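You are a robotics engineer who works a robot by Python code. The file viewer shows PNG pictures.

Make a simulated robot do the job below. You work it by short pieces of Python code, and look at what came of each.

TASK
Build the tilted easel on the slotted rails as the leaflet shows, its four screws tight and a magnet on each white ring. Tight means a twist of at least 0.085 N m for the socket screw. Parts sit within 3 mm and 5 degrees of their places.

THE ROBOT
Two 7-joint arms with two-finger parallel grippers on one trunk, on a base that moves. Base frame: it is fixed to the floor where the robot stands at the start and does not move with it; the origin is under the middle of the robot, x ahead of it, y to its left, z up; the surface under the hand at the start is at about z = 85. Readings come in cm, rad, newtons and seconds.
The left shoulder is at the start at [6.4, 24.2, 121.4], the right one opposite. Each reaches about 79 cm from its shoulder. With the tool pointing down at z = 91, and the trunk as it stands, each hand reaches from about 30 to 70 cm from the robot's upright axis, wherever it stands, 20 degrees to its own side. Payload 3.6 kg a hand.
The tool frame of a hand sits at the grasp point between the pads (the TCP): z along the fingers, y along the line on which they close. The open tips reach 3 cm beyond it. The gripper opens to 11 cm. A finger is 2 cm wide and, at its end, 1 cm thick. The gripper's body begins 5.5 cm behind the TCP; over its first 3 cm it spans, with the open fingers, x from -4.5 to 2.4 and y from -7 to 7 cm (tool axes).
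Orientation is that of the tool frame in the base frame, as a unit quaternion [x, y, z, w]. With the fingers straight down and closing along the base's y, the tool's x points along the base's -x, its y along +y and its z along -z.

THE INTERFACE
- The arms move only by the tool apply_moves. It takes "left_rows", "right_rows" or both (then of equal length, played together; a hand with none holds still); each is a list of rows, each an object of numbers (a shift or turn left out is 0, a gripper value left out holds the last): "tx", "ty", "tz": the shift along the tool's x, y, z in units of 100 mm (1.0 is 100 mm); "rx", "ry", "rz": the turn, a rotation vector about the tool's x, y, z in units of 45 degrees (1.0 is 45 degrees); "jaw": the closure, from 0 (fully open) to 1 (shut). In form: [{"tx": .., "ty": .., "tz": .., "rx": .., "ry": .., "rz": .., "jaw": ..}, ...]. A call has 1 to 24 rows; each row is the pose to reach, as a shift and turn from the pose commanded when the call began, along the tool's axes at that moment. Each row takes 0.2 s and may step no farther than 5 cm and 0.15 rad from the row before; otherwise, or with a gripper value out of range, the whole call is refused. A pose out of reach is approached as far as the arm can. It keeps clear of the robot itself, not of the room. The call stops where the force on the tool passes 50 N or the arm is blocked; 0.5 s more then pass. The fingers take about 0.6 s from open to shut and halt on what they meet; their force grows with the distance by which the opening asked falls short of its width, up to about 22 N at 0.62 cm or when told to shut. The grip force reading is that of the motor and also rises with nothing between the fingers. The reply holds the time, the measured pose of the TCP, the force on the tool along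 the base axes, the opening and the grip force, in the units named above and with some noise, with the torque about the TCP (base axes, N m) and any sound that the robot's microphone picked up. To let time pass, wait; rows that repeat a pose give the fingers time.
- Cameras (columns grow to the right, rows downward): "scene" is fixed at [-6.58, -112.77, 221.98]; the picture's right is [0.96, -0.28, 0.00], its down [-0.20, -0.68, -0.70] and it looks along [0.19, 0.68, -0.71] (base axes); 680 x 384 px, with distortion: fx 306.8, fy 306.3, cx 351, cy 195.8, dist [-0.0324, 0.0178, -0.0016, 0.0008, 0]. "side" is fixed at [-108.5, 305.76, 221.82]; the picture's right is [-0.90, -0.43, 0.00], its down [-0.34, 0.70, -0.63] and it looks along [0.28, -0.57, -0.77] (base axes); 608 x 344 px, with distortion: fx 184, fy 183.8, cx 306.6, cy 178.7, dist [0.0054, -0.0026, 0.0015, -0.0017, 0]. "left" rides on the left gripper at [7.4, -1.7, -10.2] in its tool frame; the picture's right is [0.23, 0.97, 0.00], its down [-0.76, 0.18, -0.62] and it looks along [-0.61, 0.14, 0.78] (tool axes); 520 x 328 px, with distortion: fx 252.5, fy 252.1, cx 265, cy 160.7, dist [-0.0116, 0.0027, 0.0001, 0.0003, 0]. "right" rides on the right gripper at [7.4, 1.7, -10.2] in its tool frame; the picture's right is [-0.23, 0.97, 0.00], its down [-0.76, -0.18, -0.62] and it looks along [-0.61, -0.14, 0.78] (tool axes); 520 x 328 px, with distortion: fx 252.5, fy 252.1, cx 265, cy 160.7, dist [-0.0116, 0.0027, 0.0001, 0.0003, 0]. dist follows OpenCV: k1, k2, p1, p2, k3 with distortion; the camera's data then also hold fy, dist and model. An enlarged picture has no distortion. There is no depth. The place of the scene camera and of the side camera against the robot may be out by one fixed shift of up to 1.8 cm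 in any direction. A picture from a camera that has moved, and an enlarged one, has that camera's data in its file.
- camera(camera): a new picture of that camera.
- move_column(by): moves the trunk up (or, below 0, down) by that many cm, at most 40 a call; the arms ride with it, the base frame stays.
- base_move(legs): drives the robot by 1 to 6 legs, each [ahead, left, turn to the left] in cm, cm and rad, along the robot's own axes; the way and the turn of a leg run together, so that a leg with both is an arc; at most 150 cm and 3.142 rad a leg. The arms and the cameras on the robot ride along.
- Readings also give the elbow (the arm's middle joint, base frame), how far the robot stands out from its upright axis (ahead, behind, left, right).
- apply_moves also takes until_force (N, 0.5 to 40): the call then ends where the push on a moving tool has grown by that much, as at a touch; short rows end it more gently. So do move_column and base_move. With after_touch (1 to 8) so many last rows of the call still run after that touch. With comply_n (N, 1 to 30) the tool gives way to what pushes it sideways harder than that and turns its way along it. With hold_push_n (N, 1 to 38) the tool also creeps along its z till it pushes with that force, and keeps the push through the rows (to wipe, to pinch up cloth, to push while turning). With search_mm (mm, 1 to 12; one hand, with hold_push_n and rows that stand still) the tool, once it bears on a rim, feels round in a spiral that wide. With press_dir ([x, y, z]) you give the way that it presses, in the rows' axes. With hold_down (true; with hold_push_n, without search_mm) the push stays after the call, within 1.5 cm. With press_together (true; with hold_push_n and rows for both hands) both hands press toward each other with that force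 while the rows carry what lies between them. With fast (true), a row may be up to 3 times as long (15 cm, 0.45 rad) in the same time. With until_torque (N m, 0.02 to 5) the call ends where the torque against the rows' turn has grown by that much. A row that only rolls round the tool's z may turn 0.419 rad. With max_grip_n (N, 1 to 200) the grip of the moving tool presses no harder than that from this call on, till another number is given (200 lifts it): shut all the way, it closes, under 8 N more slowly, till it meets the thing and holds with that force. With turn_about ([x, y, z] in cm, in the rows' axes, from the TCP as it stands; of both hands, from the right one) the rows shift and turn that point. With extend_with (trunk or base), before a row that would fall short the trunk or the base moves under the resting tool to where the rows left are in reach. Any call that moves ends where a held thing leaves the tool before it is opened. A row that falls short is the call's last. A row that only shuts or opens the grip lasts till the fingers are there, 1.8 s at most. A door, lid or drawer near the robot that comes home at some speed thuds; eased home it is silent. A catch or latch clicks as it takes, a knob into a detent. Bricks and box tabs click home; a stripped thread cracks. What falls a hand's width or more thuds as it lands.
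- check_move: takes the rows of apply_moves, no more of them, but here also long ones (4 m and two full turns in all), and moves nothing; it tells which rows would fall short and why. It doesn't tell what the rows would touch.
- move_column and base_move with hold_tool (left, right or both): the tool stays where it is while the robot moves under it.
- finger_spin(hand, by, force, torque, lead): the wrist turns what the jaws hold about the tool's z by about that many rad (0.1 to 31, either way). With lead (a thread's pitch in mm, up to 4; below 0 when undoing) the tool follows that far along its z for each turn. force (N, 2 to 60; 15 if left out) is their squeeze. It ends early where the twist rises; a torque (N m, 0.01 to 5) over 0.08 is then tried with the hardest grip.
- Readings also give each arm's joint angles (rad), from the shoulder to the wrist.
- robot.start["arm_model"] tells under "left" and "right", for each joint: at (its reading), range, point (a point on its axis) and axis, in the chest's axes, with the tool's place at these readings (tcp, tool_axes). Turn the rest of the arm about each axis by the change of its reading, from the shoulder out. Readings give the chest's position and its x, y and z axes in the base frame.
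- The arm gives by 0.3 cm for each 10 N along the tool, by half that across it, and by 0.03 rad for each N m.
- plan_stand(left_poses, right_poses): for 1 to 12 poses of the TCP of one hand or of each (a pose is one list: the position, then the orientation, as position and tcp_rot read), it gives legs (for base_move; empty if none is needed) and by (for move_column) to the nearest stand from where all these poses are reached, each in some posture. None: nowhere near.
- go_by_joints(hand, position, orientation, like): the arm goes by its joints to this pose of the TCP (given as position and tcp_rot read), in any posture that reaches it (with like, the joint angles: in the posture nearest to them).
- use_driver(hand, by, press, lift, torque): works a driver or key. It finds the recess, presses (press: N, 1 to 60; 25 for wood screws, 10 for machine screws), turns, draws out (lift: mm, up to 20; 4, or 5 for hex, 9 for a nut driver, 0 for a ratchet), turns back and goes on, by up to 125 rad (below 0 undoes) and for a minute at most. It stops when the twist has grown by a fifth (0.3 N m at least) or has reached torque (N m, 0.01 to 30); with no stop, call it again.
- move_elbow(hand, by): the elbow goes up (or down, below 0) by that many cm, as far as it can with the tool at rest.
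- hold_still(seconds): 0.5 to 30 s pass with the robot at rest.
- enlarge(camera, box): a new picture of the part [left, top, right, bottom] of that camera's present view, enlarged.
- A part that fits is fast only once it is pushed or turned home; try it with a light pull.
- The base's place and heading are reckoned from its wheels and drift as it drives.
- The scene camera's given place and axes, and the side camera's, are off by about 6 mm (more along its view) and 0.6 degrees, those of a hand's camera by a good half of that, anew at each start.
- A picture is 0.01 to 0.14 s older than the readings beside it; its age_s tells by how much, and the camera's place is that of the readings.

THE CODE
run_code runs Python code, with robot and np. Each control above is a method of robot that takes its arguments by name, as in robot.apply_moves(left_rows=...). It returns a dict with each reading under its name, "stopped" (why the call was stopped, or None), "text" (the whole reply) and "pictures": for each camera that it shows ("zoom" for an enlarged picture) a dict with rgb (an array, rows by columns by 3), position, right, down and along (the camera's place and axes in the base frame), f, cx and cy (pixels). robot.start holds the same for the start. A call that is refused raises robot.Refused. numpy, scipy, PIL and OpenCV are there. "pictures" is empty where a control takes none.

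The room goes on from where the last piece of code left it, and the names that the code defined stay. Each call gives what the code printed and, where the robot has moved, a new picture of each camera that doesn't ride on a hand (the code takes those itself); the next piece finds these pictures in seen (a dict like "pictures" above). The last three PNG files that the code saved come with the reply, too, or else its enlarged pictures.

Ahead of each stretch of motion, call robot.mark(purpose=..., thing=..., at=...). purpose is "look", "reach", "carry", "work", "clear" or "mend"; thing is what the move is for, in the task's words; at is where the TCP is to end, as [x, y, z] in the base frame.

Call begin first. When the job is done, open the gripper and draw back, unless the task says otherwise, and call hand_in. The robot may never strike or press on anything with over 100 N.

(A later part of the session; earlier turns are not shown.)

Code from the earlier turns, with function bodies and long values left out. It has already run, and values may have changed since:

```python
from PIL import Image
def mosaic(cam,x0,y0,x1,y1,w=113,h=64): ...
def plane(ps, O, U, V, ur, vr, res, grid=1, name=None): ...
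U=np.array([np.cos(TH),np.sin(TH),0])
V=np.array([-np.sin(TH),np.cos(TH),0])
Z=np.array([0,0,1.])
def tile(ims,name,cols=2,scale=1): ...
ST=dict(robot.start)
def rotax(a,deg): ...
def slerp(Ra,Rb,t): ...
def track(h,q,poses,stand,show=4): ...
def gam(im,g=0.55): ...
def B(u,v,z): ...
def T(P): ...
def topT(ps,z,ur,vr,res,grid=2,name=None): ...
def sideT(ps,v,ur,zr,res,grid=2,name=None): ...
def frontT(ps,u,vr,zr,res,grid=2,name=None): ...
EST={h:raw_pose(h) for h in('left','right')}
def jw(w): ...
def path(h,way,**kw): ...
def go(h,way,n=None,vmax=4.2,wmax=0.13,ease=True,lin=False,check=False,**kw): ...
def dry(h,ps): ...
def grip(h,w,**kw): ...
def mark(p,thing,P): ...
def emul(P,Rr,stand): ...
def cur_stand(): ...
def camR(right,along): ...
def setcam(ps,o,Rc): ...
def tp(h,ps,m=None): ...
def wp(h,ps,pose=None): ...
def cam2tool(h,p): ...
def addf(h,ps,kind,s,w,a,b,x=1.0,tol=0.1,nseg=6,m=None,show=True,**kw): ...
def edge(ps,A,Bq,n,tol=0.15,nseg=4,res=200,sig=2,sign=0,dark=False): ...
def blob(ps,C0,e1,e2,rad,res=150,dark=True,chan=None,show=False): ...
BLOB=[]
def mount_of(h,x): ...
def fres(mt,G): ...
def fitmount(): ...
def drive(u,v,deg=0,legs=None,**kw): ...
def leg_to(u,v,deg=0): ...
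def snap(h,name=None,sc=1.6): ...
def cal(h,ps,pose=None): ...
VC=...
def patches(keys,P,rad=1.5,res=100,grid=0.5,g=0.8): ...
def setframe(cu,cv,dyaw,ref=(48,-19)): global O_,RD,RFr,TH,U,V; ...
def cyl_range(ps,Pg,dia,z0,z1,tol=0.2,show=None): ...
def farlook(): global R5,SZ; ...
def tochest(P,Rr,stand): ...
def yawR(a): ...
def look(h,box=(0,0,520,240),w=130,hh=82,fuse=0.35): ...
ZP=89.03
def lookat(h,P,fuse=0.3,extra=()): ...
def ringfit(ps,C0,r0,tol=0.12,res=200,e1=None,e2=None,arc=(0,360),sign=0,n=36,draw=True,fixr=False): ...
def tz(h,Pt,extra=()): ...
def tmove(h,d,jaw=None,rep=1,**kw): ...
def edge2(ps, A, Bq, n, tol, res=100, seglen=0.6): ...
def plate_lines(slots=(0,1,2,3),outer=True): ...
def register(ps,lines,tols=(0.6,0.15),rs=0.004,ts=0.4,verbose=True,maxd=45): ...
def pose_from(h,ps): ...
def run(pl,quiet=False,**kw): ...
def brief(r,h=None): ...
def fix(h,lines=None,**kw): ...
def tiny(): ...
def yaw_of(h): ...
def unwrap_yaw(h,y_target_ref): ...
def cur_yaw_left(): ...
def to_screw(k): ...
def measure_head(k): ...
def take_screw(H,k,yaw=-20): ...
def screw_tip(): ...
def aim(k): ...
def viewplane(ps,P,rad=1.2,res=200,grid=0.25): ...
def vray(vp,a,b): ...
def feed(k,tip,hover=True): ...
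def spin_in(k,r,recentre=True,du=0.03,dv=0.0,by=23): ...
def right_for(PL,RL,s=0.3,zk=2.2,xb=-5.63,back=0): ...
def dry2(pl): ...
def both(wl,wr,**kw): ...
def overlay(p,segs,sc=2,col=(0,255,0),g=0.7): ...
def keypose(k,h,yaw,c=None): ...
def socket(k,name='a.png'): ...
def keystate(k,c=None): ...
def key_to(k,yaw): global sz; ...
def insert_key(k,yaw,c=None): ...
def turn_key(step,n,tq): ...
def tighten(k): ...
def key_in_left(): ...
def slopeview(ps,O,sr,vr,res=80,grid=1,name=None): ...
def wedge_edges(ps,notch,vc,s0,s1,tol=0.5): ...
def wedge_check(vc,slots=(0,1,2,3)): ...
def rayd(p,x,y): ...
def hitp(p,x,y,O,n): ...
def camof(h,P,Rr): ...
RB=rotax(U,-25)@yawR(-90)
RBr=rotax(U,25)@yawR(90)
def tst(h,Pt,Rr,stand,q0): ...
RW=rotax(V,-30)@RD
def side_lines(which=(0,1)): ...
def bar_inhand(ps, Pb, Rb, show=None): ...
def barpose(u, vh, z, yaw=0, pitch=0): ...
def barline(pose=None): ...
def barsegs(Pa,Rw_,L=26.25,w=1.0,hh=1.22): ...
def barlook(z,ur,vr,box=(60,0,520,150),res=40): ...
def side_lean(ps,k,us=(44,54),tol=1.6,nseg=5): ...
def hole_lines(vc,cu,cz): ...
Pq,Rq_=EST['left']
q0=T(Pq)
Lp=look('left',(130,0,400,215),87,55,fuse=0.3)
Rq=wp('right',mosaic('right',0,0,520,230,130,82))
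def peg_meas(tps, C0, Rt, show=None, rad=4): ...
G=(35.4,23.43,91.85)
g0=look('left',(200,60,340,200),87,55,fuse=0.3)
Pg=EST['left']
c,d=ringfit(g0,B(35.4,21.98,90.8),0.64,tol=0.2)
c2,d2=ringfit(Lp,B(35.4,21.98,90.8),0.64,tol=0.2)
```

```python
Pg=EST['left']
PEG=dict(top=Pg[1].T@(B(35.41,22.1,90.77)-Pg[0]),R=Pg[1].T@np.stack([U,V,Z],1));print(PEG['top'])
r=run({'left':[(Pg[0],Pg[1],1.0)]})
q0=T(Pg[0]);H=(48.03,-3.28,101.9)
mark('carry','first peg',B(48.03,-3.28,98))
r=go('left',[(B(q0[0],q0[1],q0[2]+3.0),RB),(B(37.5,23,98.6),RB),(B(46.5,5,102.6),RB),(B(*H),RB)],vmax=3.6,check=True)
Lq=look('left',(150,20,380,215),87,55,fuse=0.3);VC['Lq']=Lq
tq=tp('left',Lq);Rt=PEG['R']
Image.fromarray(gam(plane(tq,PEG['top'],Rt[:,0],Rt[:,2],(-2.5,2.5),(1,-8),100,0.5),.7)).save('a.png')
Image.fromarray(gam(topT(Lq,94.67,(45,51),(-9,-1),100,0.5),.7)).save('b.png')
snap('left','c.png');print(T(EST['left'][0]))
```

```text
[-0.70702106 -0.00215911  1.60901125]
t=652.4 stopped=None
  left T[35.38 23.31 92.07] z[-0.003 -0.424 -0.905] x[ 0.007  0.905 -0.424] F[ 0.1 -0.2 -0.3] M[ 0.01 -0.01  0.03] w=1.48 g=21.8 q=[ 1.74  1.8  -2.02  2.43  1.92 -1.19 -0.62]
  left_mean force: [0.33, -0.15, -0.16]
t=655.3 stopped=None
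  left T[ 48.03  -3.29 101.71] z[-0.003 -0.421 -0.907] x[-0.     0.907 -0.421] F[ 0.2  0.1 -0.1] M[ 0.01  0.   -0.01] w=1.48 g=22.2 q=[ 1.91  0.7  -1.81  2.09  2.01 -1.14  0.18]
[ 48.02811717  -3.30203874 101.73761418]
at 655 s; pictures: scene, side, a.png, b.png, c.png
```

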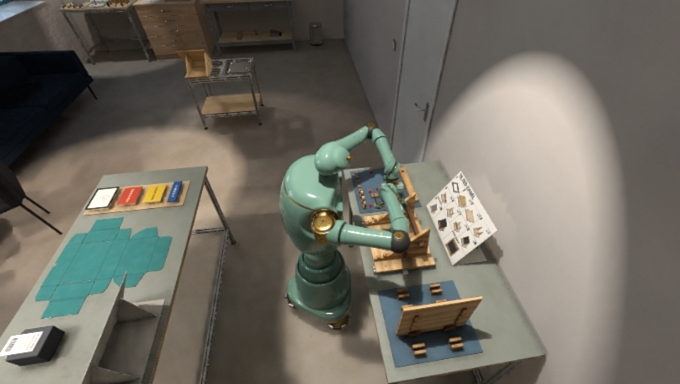

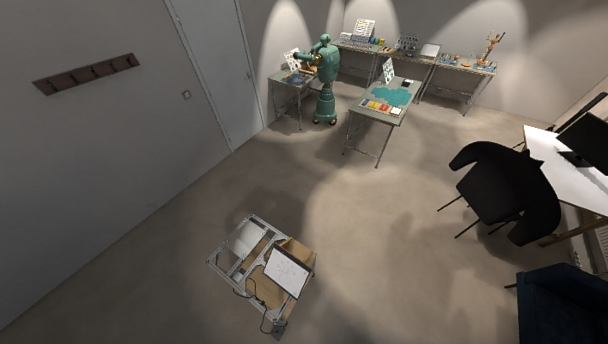

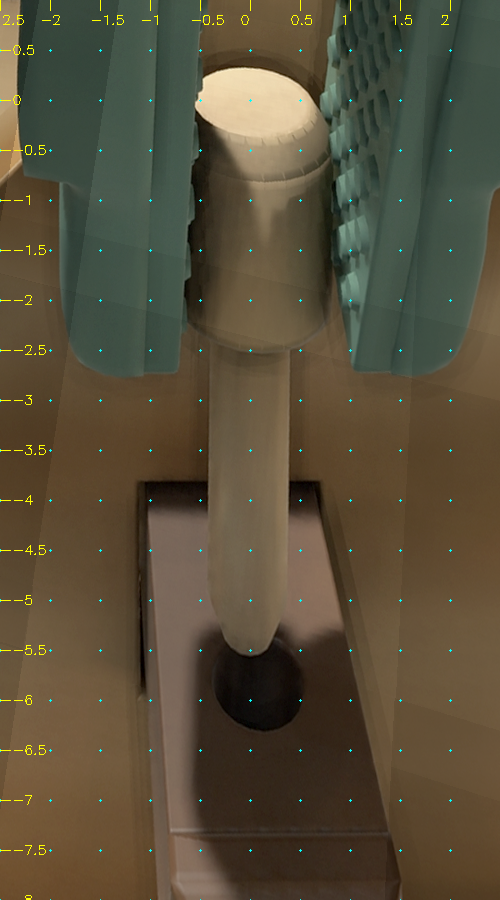

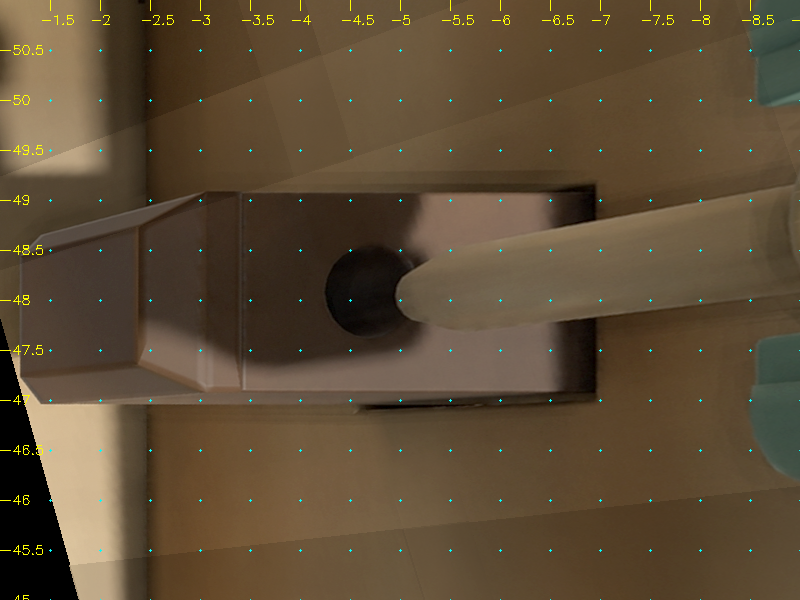

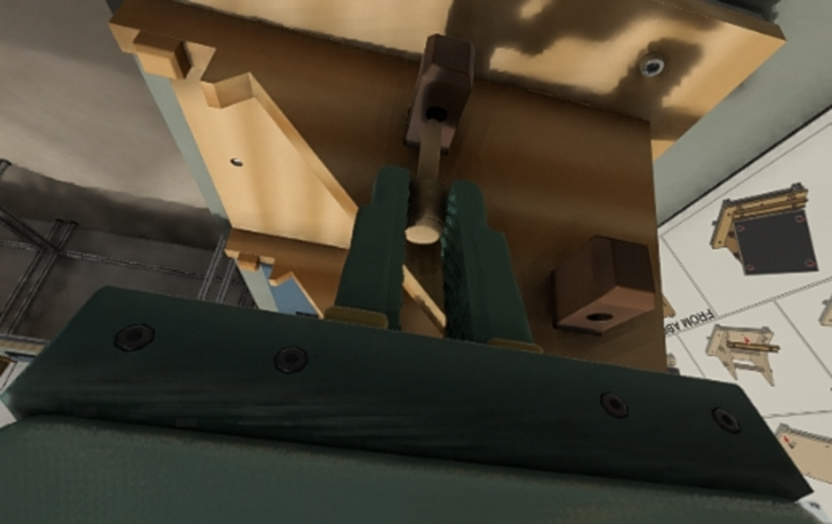

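```python
r=go('left',[(B(48.08,-3.39,101.4),RB),(B(48.08,-3.39,98.0),RB)],vmax=0.42,lin=True,ease=False,until_force=4)
Lq=look('left',(150,20,380,215),87,55,fuse=0.2)
tq=tp('left',Lq)
Image.fromarray(gam(plane(tq,PEG['top'],Rt[:,0],Rt[:,2],(-2.5,2.5),(1,-8),100,0.5),.7)).save('a.png')
snap('left','c.png');print(T(EST['left'][0]))
```

```text
t=657.7 stopped=None
  left T[48.18 -3.53 98.06] z[-0.004 -0.423 -0.906] x[ 0.004  0.906 -0.423] F[-1.9 -1.4 -0.2] M[ 0.01  0.06 -0.01] w=1.48 g=21.9 q=[ 1.82  0.69 -1.83  2.07  1.9  -1.08  0.18]
[48.13155788 -3.47887524 98.02145171]
at 658 s; pictures: scene, side, a.png, c.png
```

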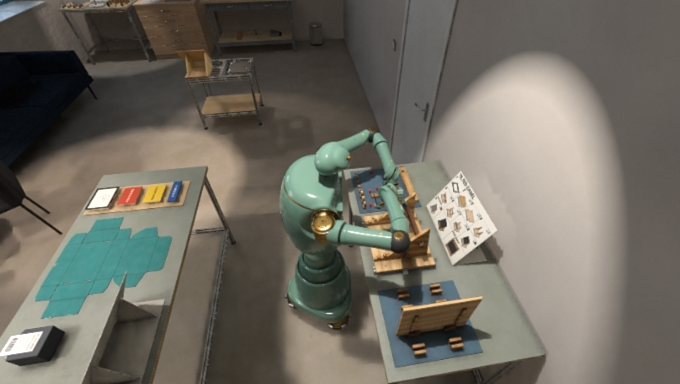

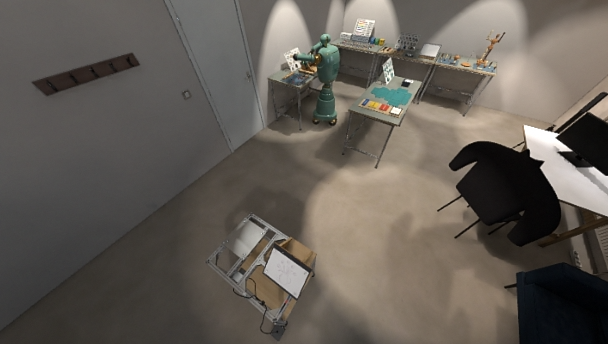

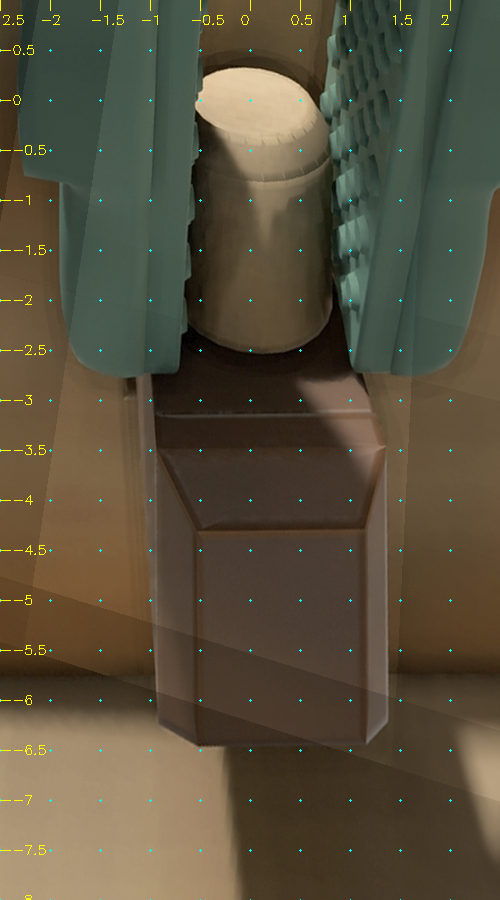

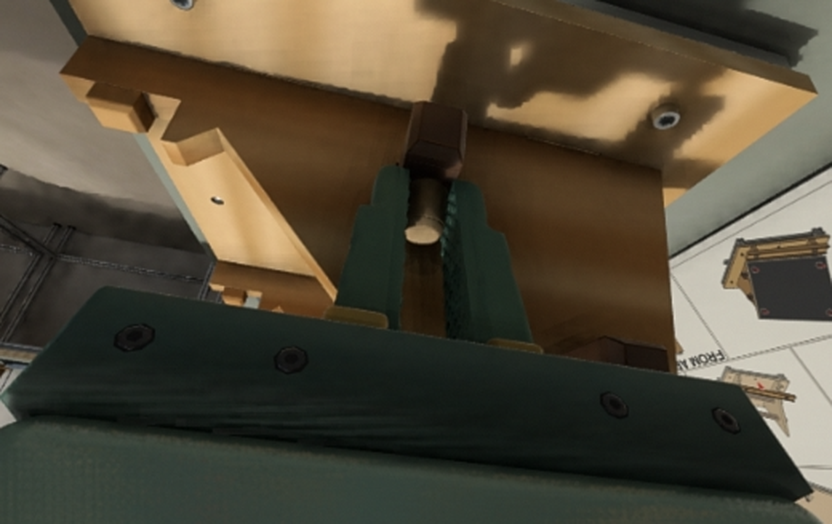

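```python
def rightcheck(name='c.png'):
    Rq=wp('right',mosaic('right',0,0,520,230,130,82))
    Image.fromarray(gam(slopeview(Rq,B(39.55,0,92.5),(6,22),(-34,-2),34,1),.7)).save(name)
    a,_=edge(Rq,B(48,-6.75,100.95),B(50,-6.75,102.95),V,0.7,1,res=60);b,_=edge(Rq,B(50,-31.25,102.95),B(53,-31.25,105.95),V,0.7,1,res=60);print('outer faces',T(a)[0].round(2),T(b)[0].round(2))
    return Rq
mark('work','lower bar',B(48.05,-4.7,98.0))
r=go('left',[(B(48.05,-3.7,98.0),RB),(B(48.05,-4.68,98.0),RB)],vmax=0.25,lin=True,ease=False,until_force=4)
Rq=rightcheck()
Lq=look('left',(100,20,460,215),87,55,fuse=0.2)
Image.fromarray(gam(topT(Lq,ZP,(36,62),(-9,0),45,1),.7)).save('a.png');print(T(EST['left'][0]))
```

```text
t=659.5 stopped=stopped in row 5 (left hand): the force on the tool changed by as much as was asked; the commanded pose now lies on the row's line, as far along as the tool got
  left T[48.23 -4.55 98.2 ] z[-0.001 -0.423 -0.906] x[ 0.004  0.906 -0.423] F[-0.9  1.  -0.5] M[0.04 0.05 0.  ] w=1.48 g=21.9 q=[ 1.82  0.65 -1.83  2.06  1.89 -1.08  0.2 ]
  stopped in row 5 (left hand): the force on the tool changed by as much as was asked; the commanded pose now lies on the row's line, as far along as the tool got
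outer faces [ 49.    -6.96 101.95] [ 51.5  -31.29 104.45]
[48.2049395  -4.55835662 98.18873198]
at 660 s; pictures: scene, side, c.png, a.png
```

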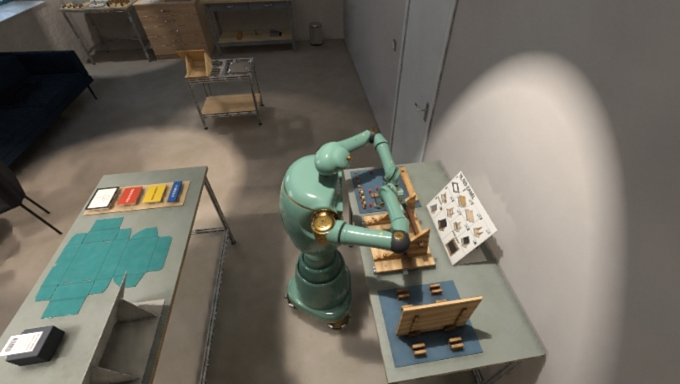

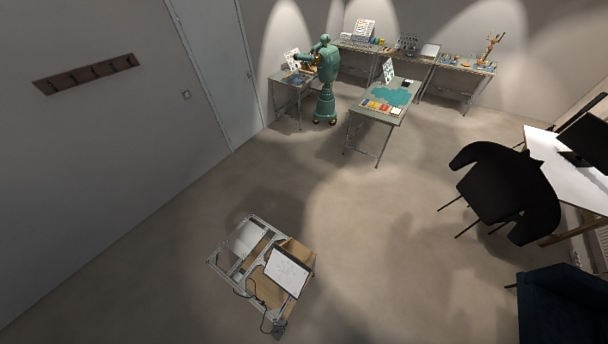

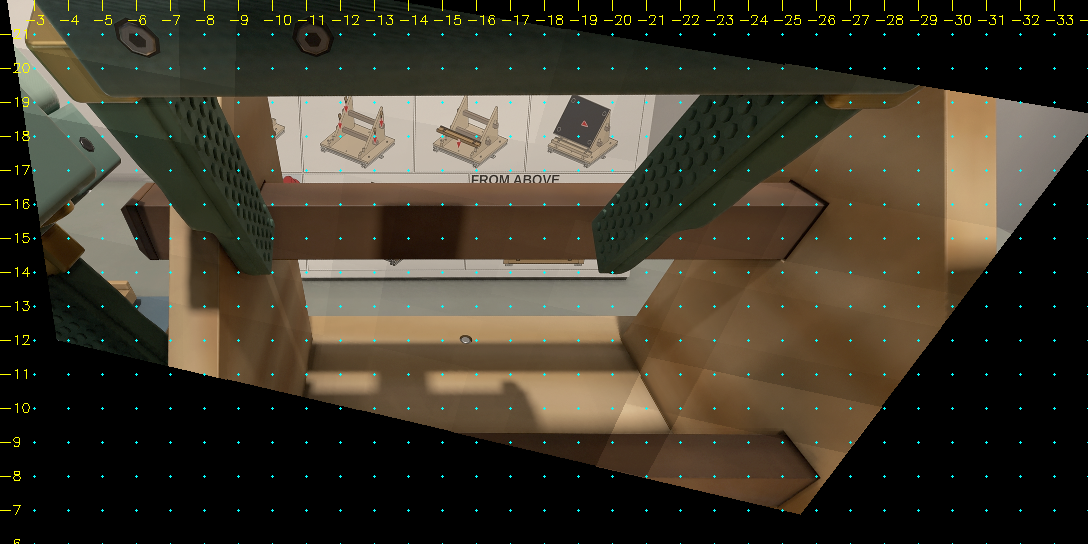

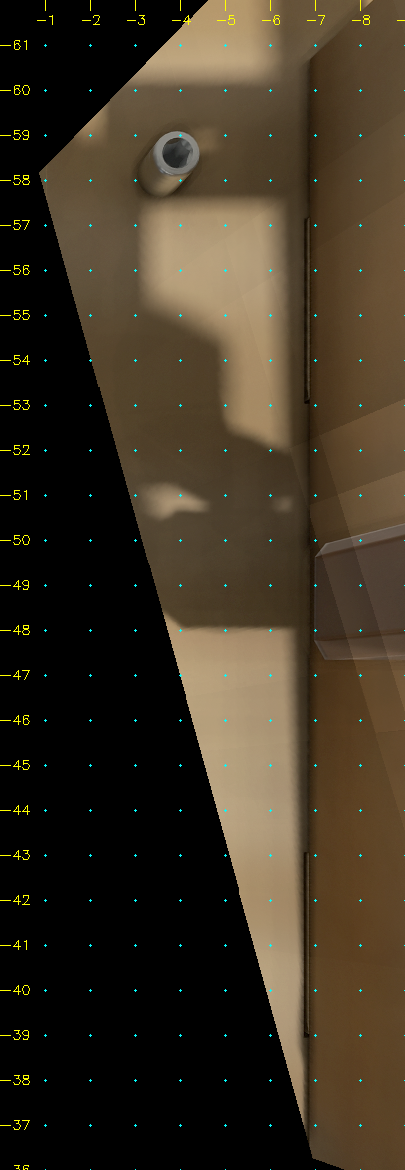

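```python
Pq,Rq_=EST['left'];q0=T(Pq)
RBy=rotax(Z,-25)@RB
hx=RBy[:,0].copy();hx[2]=0;hx/=np.linalg.norm(hx)
Pp=B(35.42,17.55,0)
way=[(B(q0[0],q0[1]+2.0,q0[2]+1.8),RB,jw(3.0)),(B(46.5,6,100),slerp(RB,RBy,.25)),(Pp+hx*3.5+Z*97.5+U*1.5,RBy),(Pp+hx*2.1+Z*94.6,RBy,jw(3.0))]
print(dry('left',path('left',way+[(Pp+hx*1.42+Z*91.85,RBy)])))
```

```text
every row is in reach
at 660 s; pictures: scene, side
```

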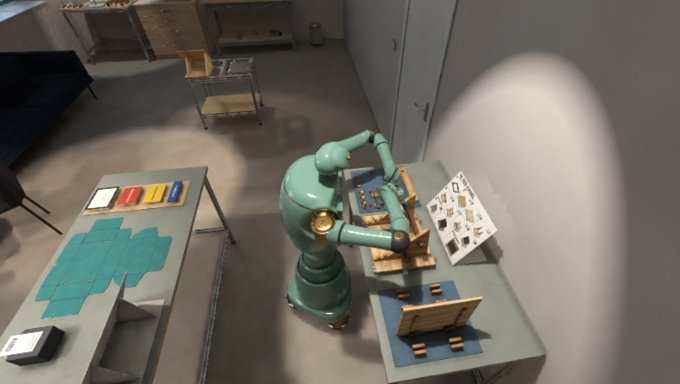

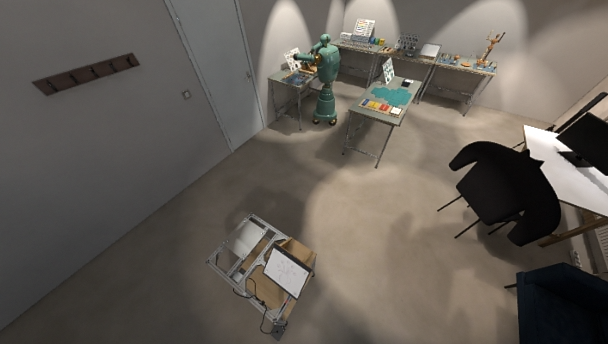

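```python
mark('clear','first peg',B(48,-2,100))
r=run({'left':[(Pq,Rq_,jw(2.8))]},quiet=True)
Lq=look('left',(200,60,340,200),87,55,fuse=0);tq=tp('left',Lq)
Image.fromarray(gam(plane(tq,PEG['top'],Rt[:,0],Rt[:,2],(-2.5,2.5),(1,-8),100,0.5),.7)).save('a.png')
mark('reach','second peg',Pp+hx*1.42+Z*91.85)
r=go('left',way)
Lp=look('left',(180,40,380,215),87,55,fuse=0.3)
Image.fromarray(gam(topT(Lp,90.8,(33,38.5),(10,21),90,0.5),.7)).save('b.png')
BLOB.clear();c,d=ringfit(Lp,B(35.42,17.5,90.8),0.6,tol=0.25);print(T(c),d)
Rq=rightcheck()
```

```text
t=662.5 stopped=None
  left T[35.99 19.62 94.29] z[-0.179 -0.384 -0.906] x[ 0.377  0.824 -0.424] F[ 0. -1.  0.] M[ 0.03 -0.02 -0.02] w=3.00 g=0.0 q=[ 1.67  1.58 -1.86  2.41  2.12 -1.37 -0.78]
[35.49954479 17.51883524 90.8       ] 1.2941780524557447
outer faces [ 49.    -6.8  101.95] [ 51.5  -31.31 104.45]
at 663 s; pictures: scene, side, a.png, b.png, c.png
```

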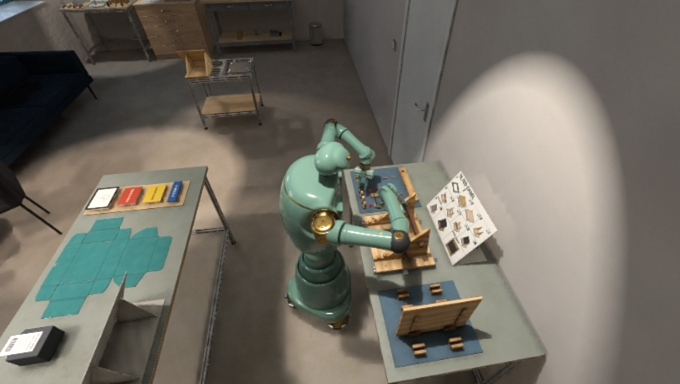

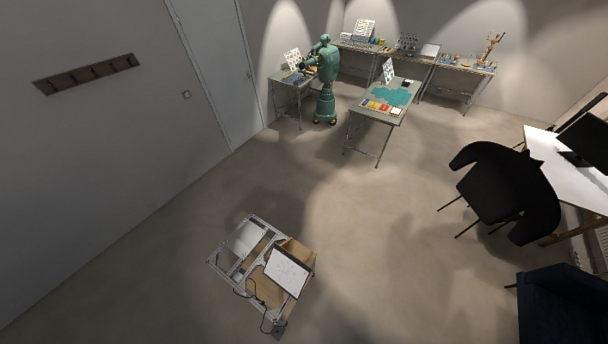

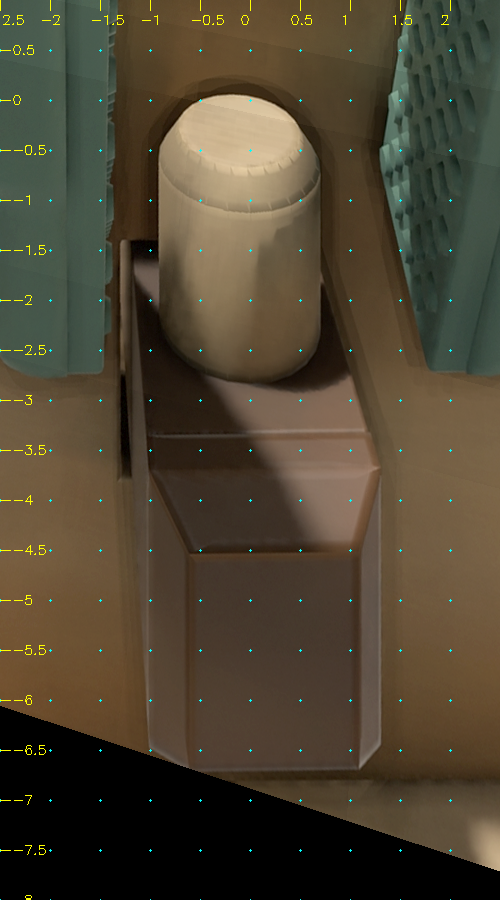

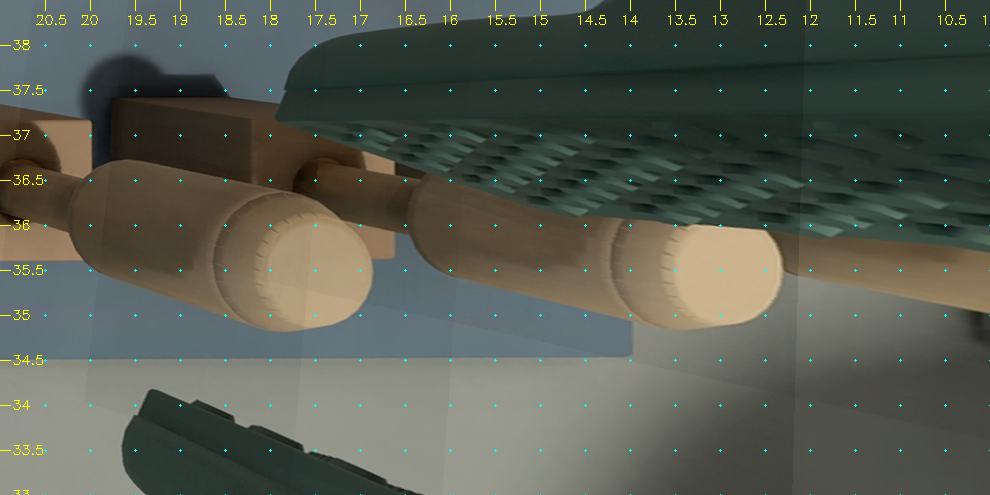

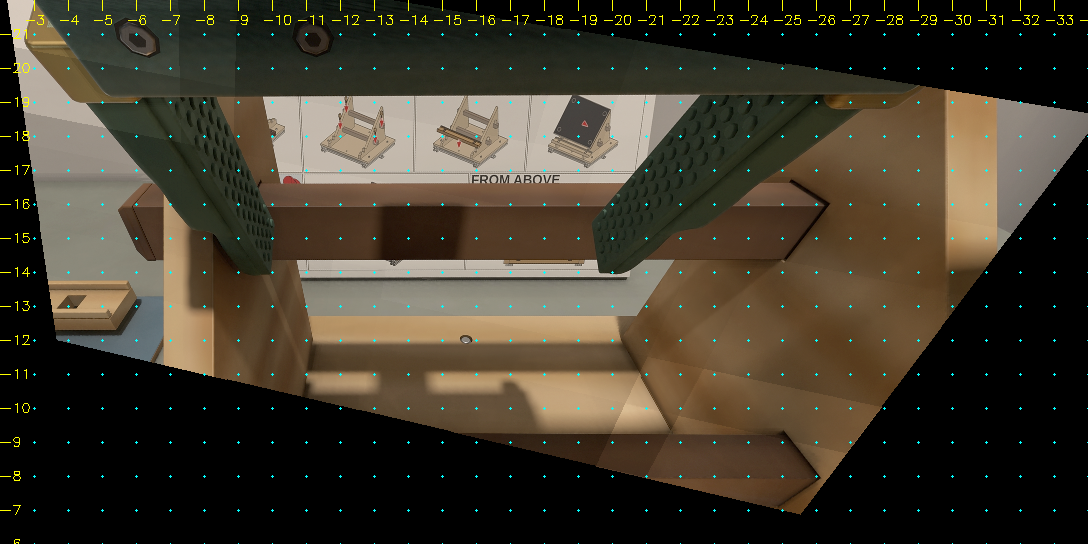

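```python
def peg_inhand(h,Rt,top0,name='a.png'):
    L=look(h,(190,50,340,205),87,55,fuse=0);t=tp(h,L)
    Image.fromarray(gam(plane(t,top0,Rt[:,0],Rt[:,2],(-2.5,2.5),(1,-8),100,0.5),.7)).save(name)
    out=[]
    for z0,z1,rr in[(-0.9,-1.6,0.8),(-2.9,-4.2,0.4)]:
        e=[edge(t,top0+Rt[:,0]*s*rr+Rt[:,2]*z0,top0+Rt[:,0]*s*rr+Rt[:,2]*z1,Rt[:,0],0.2,2,res=200)[1]+s*rr for s in(-1,1)]
        out.append((np.round((e[0]+e[1])/2,3),np.round(e[1]-e[0],3)))
    print('head c,w',out[0],'shank c,w',out[1]);return t
Pp=B(35.54,17.64,0)
r=go('left',[(Pp+hx*1.45+Z*91.95,RBy,jw(2.6))],vmax=1.4,until_force=6)
t=peg_inhand('left',PEG['R'],PEG['top'],'b.png')
Pg=EST['left']
r=run({'left':[(Pg[0],Pg[1],1.0)]})
q0=T(Pg[0]);H=(55.05,-3.7,109.4)
mark('carry','second peg',B(55.05,-3.9,105.5))
r=go('left',[(Pg[0]+Z*3,RBy),(B(38.5,19,99.5),RBy),(B(52,5,109.3),RB),(B(*H),RB)],vmax=3.6,check=True)
t=peg_inhand('left',PEG['R'],PEG['top'])
Lq=look('left',(150,20,380,215),87,55,fuse=0.3)
Image.fromarray(gam(topT(Lq,102.17,(52,58),(-9,-1),100,0.5),.7)).save('c.png');print(T(EST['left'][0]))
```

```text
t=664.2 stopped=None
  left T[36.06 18.96 91.99] z[-0.177 -0.382 -0.907] x[ 0.381  0.824 -0.421] F[-0.8 -0.2 -0.5] M[-0.01  0.03  0.04] w=2.55 g=0.0 q=[ 1.62  1.52 -1.89  2.38  2.03 -1.28 -0.8 ]
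head c,w (array([-0.186, -0.178]), array([1.562, 1.576])) shank c,w (array([-0.187, -0.046]), array([0.79 , 1.118]))
t=664.8 stopped=None
  left T[36.04 18.99 91.95] z[-0.18  -0.381 -0.907] x[ 0.38   0.824 -0.421] F[-2.1  1.7  1.2] M[0.02 0.07 0.  ] w=1.45 g=22.0 q=[ 1.62  1.52 -1.89  2.38  2.03 -1.28 -0.8 ]
  left_mean force: [-1.05, 0.12, 0.08]
t=668.5 stopped=None
  left T[ 55.36  -3.8  109.63] z[-0.002 -0.422 -0.907] x[ 0.001  0.907 -0.422] F[ 0.9 -1.1 -0.6] M[ 0.02 -0.01  0.02] w=1.44 g=21.3 q=[ 1.98  0.62 -1.7   1.75  2.33 -1.36  0.  ]
head c,w (array([0.107, 0.122]), array([1.414, 1.475])) shank c,w (array([-0.023, -0.024]), array([0.782, 0.781]))
[ 55.2773341   -3.84322576 109.63053208]
at 669 s; pictures: scene, side, b.png, a.png, c.png
```

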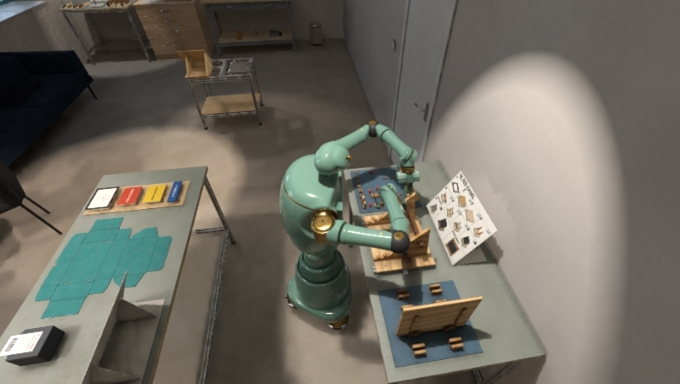

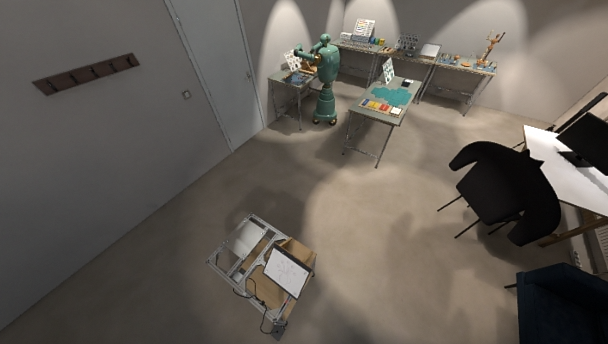

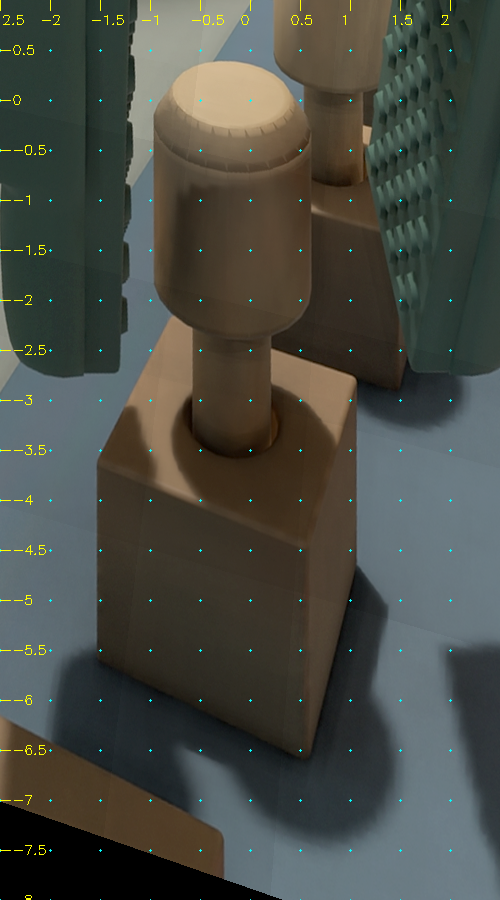

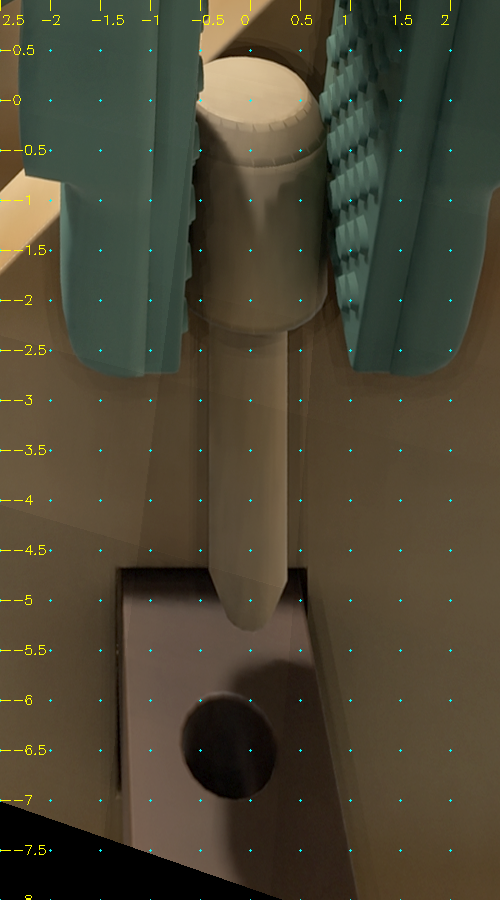

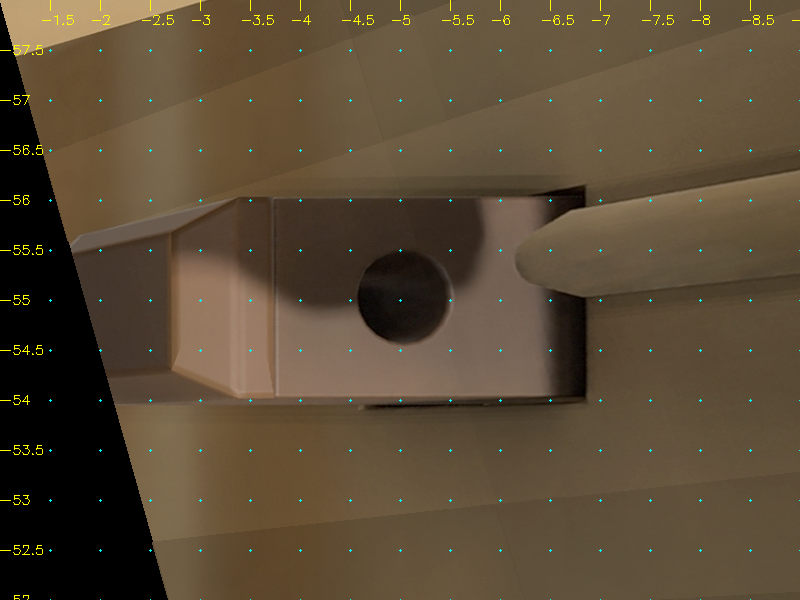

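```python
r=go('left',[(B(55.02,-3.46,109.2),RB),(B(55.02,-3.46,108.7),RB),(B(55.0,-3.46,105.55),RB)],vmax=0.42,lin=True,ease=False,until_force=4)
t=peg_inhand('left',PEG['R'],PEG['top']);print(T(EST['left'][0]))
```

```text
t=671.5 stopped=stopped in row 11 (left hand): the force on the tool changed by as much as was asked; the commanded pose now lies on the row's line, as far along as the tool got
  left T[ 54.83  -3.34 105.62] z[ 0.004 -0.424 -0.906] x[ 0.003  0.906 -0.424] F[ 2.1  0.  -0.2] M[ 0.01 -0.08  0.03] w=1.44 g=21.5 q=[ 1.96  0.64 -1.75  1.82  2.25 -1.26 -0.01]
  stopped in row 11 (left hand): the force on the tool changed by as much as was asked; the commanded pose now lies on the row's line, as far along as the tool got
head c,w (array([0.105, 0.122]), array([1.411, 1.473])) shank c,w (array([ 0.007, -0.029]), array([1.12 , 1.086]))
[ 54.8295194   -3.34001605 105.62      ]
at 672 s; pictures: scene, side, a.png
```

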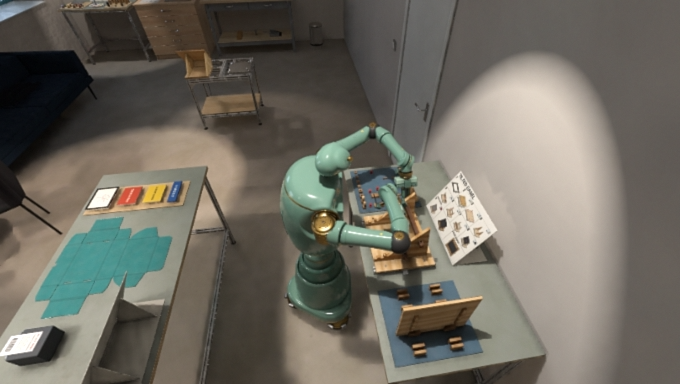

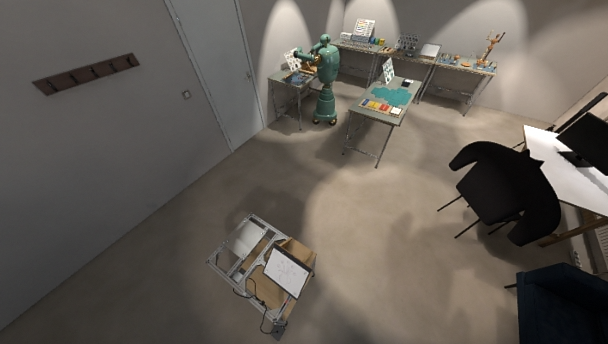

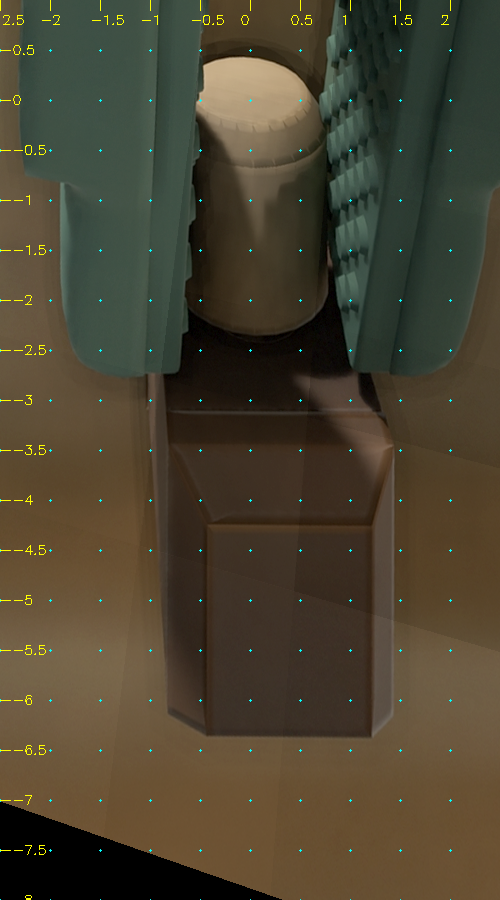

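```python
mark('work','upper bar',B(54.97,-4.38,105.6))
r=go('left',[(B(54.97,-3.5,105.6),RB),(B(54.97,-4.38,105.6),RB)],vmax=0.22,lin=True,ease=False,until_force=4)
Rq=rightcheck()
print(T(EST['left'][0]))
Image.fromarray(gam(frontT(Rq,55.0,(-9,-1),(98,106),100,0.5),.7)).save('a.png')
```

```text
t=672.8 stopped=None
  left T[ 54.88  -4.31 105.61] z[-0.004 -0.422 -0.906] x[-0.002  0.906 -0.422] F[ 0.3  0.6 -0.5] M[0.04 0.01 0.01] w=1.44 g=22.2 q=[ 1.95  0.61 -1.75  1.79  2.26 -1.27 -0.  ]
outer faces [ 49.    -6.86 101.95] [ 51.5  -31.38 104.45]
[ 54.96132691  -4.37303825 105.601     ]
at 673 s; pictures: scene, side, c.png, a.png
```

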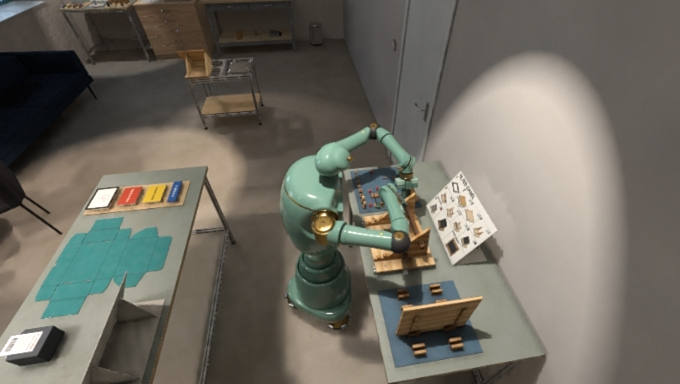

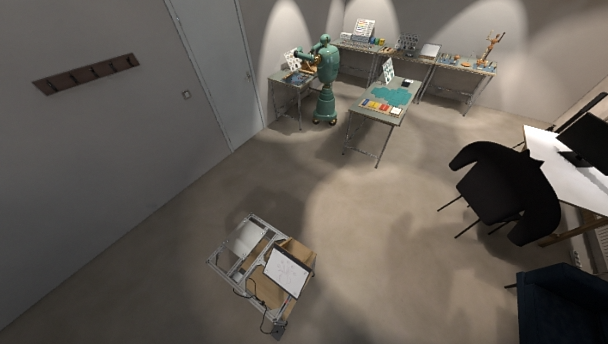

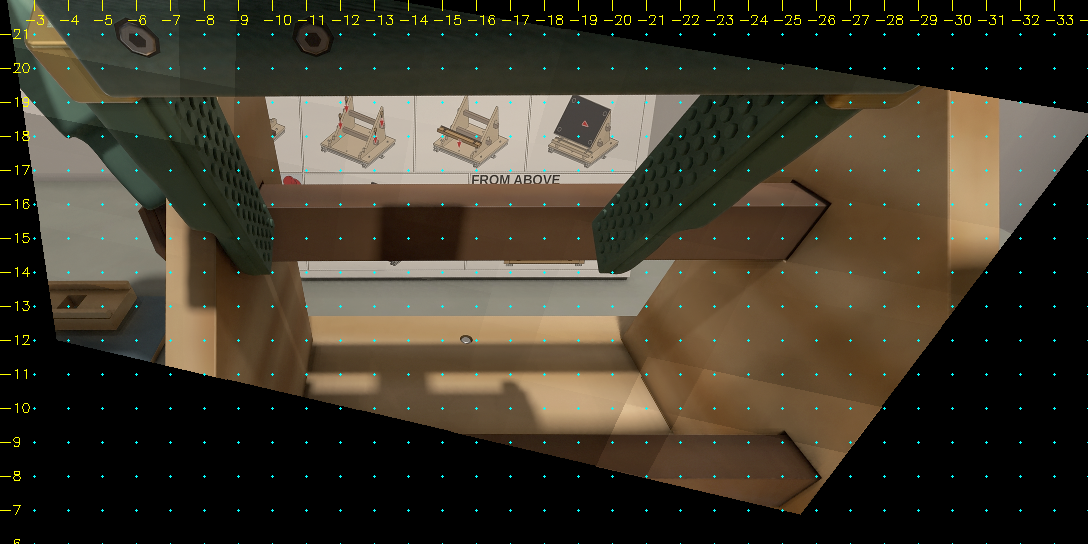

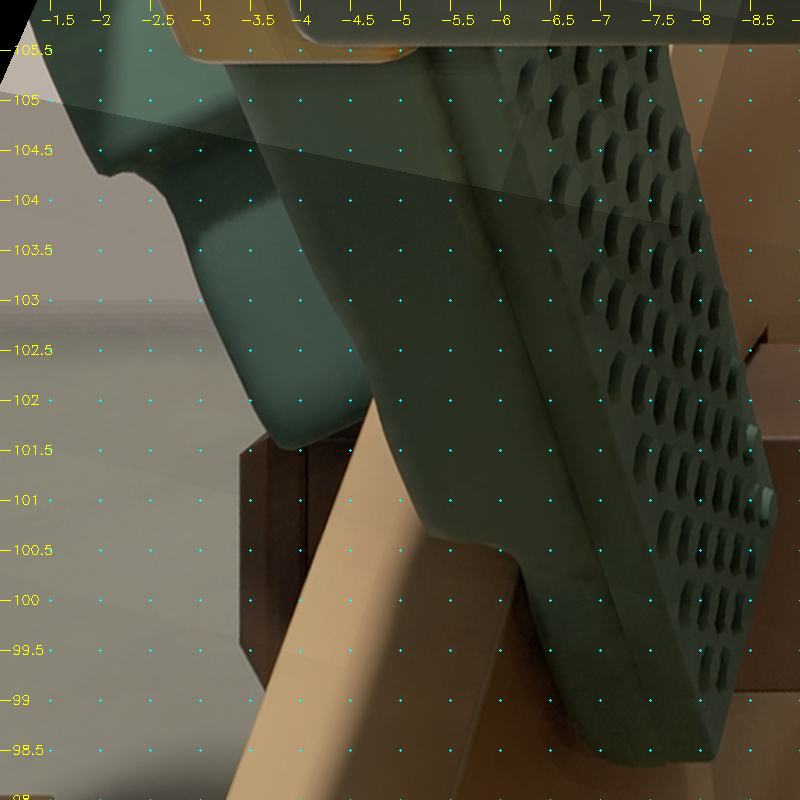

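```python
Pq,Rq_=EST['left'];q0=T(Pq)
RL=yawR(-90)
wl=[(B(q0[0],q0[1]+2.2,q0[2]+1.8),RB,jw(3.0)),(B(57,8,106.5),slerp(RB,RL,.3)),(B(65,27,98),RL,jw(5.8)),(B(66.5,30.4,94),RL,jw(5.8))]
wr=[(B(48,-15.5,105.6),RW,jw(9)),(B(43,-12,107),slerp(RW,RBr,.2),jw(6)),(B(37.5,-1,102.5),slerp(RW,RBr,.75),jw(3.5)),(B(35.45,6.3,94.7),RBr,jw(3.0))]
pl=both(wl,wr);print(dry2(pl),len(pl['left']))
qr=np.array(ST['right_joint angles']);track('right',qr,pl['right'],cur_stand(),3)
```

```text
every row is in reach 15
0 [ 49. -15. 105.] [ 1.86  0.45 -1.63  2.17  1.76 -1.85  2.22] e0.000 elbow [ 37. -44. 124.]
3 [ 43. -12. 107.] [ 1.92  0.42 -1.59  2.32  1.8  -1.74  2.04] e0.000 elbow [ 37. -43. 126.]
6 [ 40.  -7. 106.] [ 1.84  0.35 -1.54  2.32  1.75 -1.63  1.7 ] e0.000 elbow [ 39. -41. 123.]
9 [ 38.  -3. 103.] [ 1.71  0.25 -1.52  2.24  1.71 -1.55  1.31] e0.000 elbow [ 40. -38. 119.]
12 [36.  4. 98.] [ 1.51  0.07 -1.56  2.04  1.64 -1.48  0.87] e0.000 elbow [ 40. -33. 113.]
14 [35.  6. 95.] [ 1.41 -0.01 -1.58  1.93  1.62 -1.47  0.68] e0.000 elbow [ 40. -30. 110.]
worst margin 0.18
at 673 s; pictures: scene, side
```

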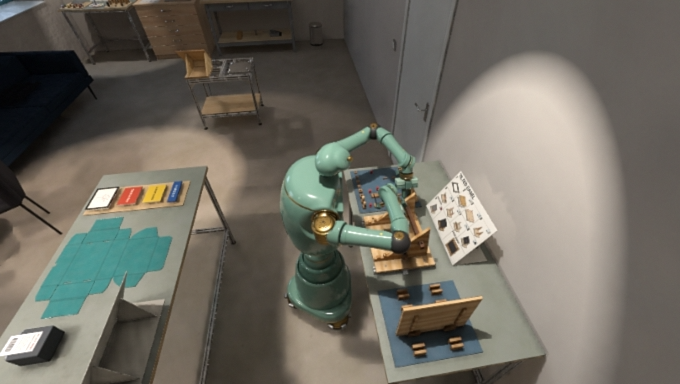

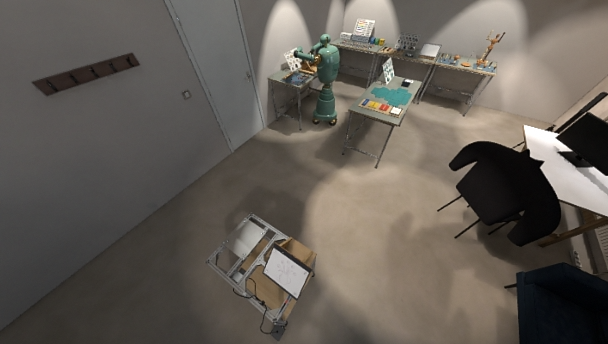

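```python
mark('clear','second peg',B(55,-2,107.5))
r=run({'left':[(Pq,Rq_,jw(2.8))]},quiet=True)
t=peg_inhand('left',PEG['R'],PEG['top'],'a.png');Rq=rightcheck('t.png')
mark('reach','third peg',B(35.45,7.05,91.9))
r=run(both(wl,wr))
Rp=look('right',(140,40,340,215),87,55,fuse=0.3)
Image.fromarray(gam(topT(Rp,90.8,(33,38.5),(5,16),90,0.5),.7)).save('b.png')
BLOB.clear()
for v0 in(8.5,13.0):
    c,d=ringfit(Rp,B(35.45,v0,90.8),0.6,tol=0.25);print(T(c),d)
    pts,ds=edge(Rp,B(35.3,v0+.65,90.8),B(35.6,v0+.65,90.8),V,0.45,1,res=150,sig=2);print('far edge',T(pts)[0,1])
snap('right','c.png');print(T(Rp[0]['position']),T(EST['right'][0]))
```

```text
head c,w (array([-0.027, -0.024]), array([1.595, 1.596])) shank c,w (array([ 0.16 , -0.021]), array([0.828, 1.157]))
outer faces [ 49.    -6.75 101.95] [ 51.5  -31.31 104.45]
t=677.8 stopped=None
  left T[66.43 30.39 93.95] z[-0.001 -0.001 -1.   ] x[-0.001  1.    -0.001] F[-0.4 -0.3  0.3] M[ 0.03 -0.02  0.01] w=5.75 g=0.0 q=[ 1.75  0.9  -1.84  1.18  2.17 -1.62 -0.72]
  right T[35.21  6.7  94.95] z[ 0.005  0.426 -0.905] x[ 0.005 -0.905 -0.426] F[-0.2  0.3  0.5] M[-0.    0.01 -0.01] w=2.95 g=0.0 q=[ 1.33 -0.04 -1.5   1.93  1.6  -1.61  0.72]
[35.35352513  8.50706931 90.8       ] 1.277315157503571
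far edge 9.147436731044252
[35.34020421 13.00229605 90.8       ] 1.296981423783921
far edge 13.659779278632968
[ 33.58459117  -4.21586436 101.13123094] [35.28186252  6.61503731 94.94709426]
at 678 s; pictures: scene, side, t.png, b.png, c.png
```

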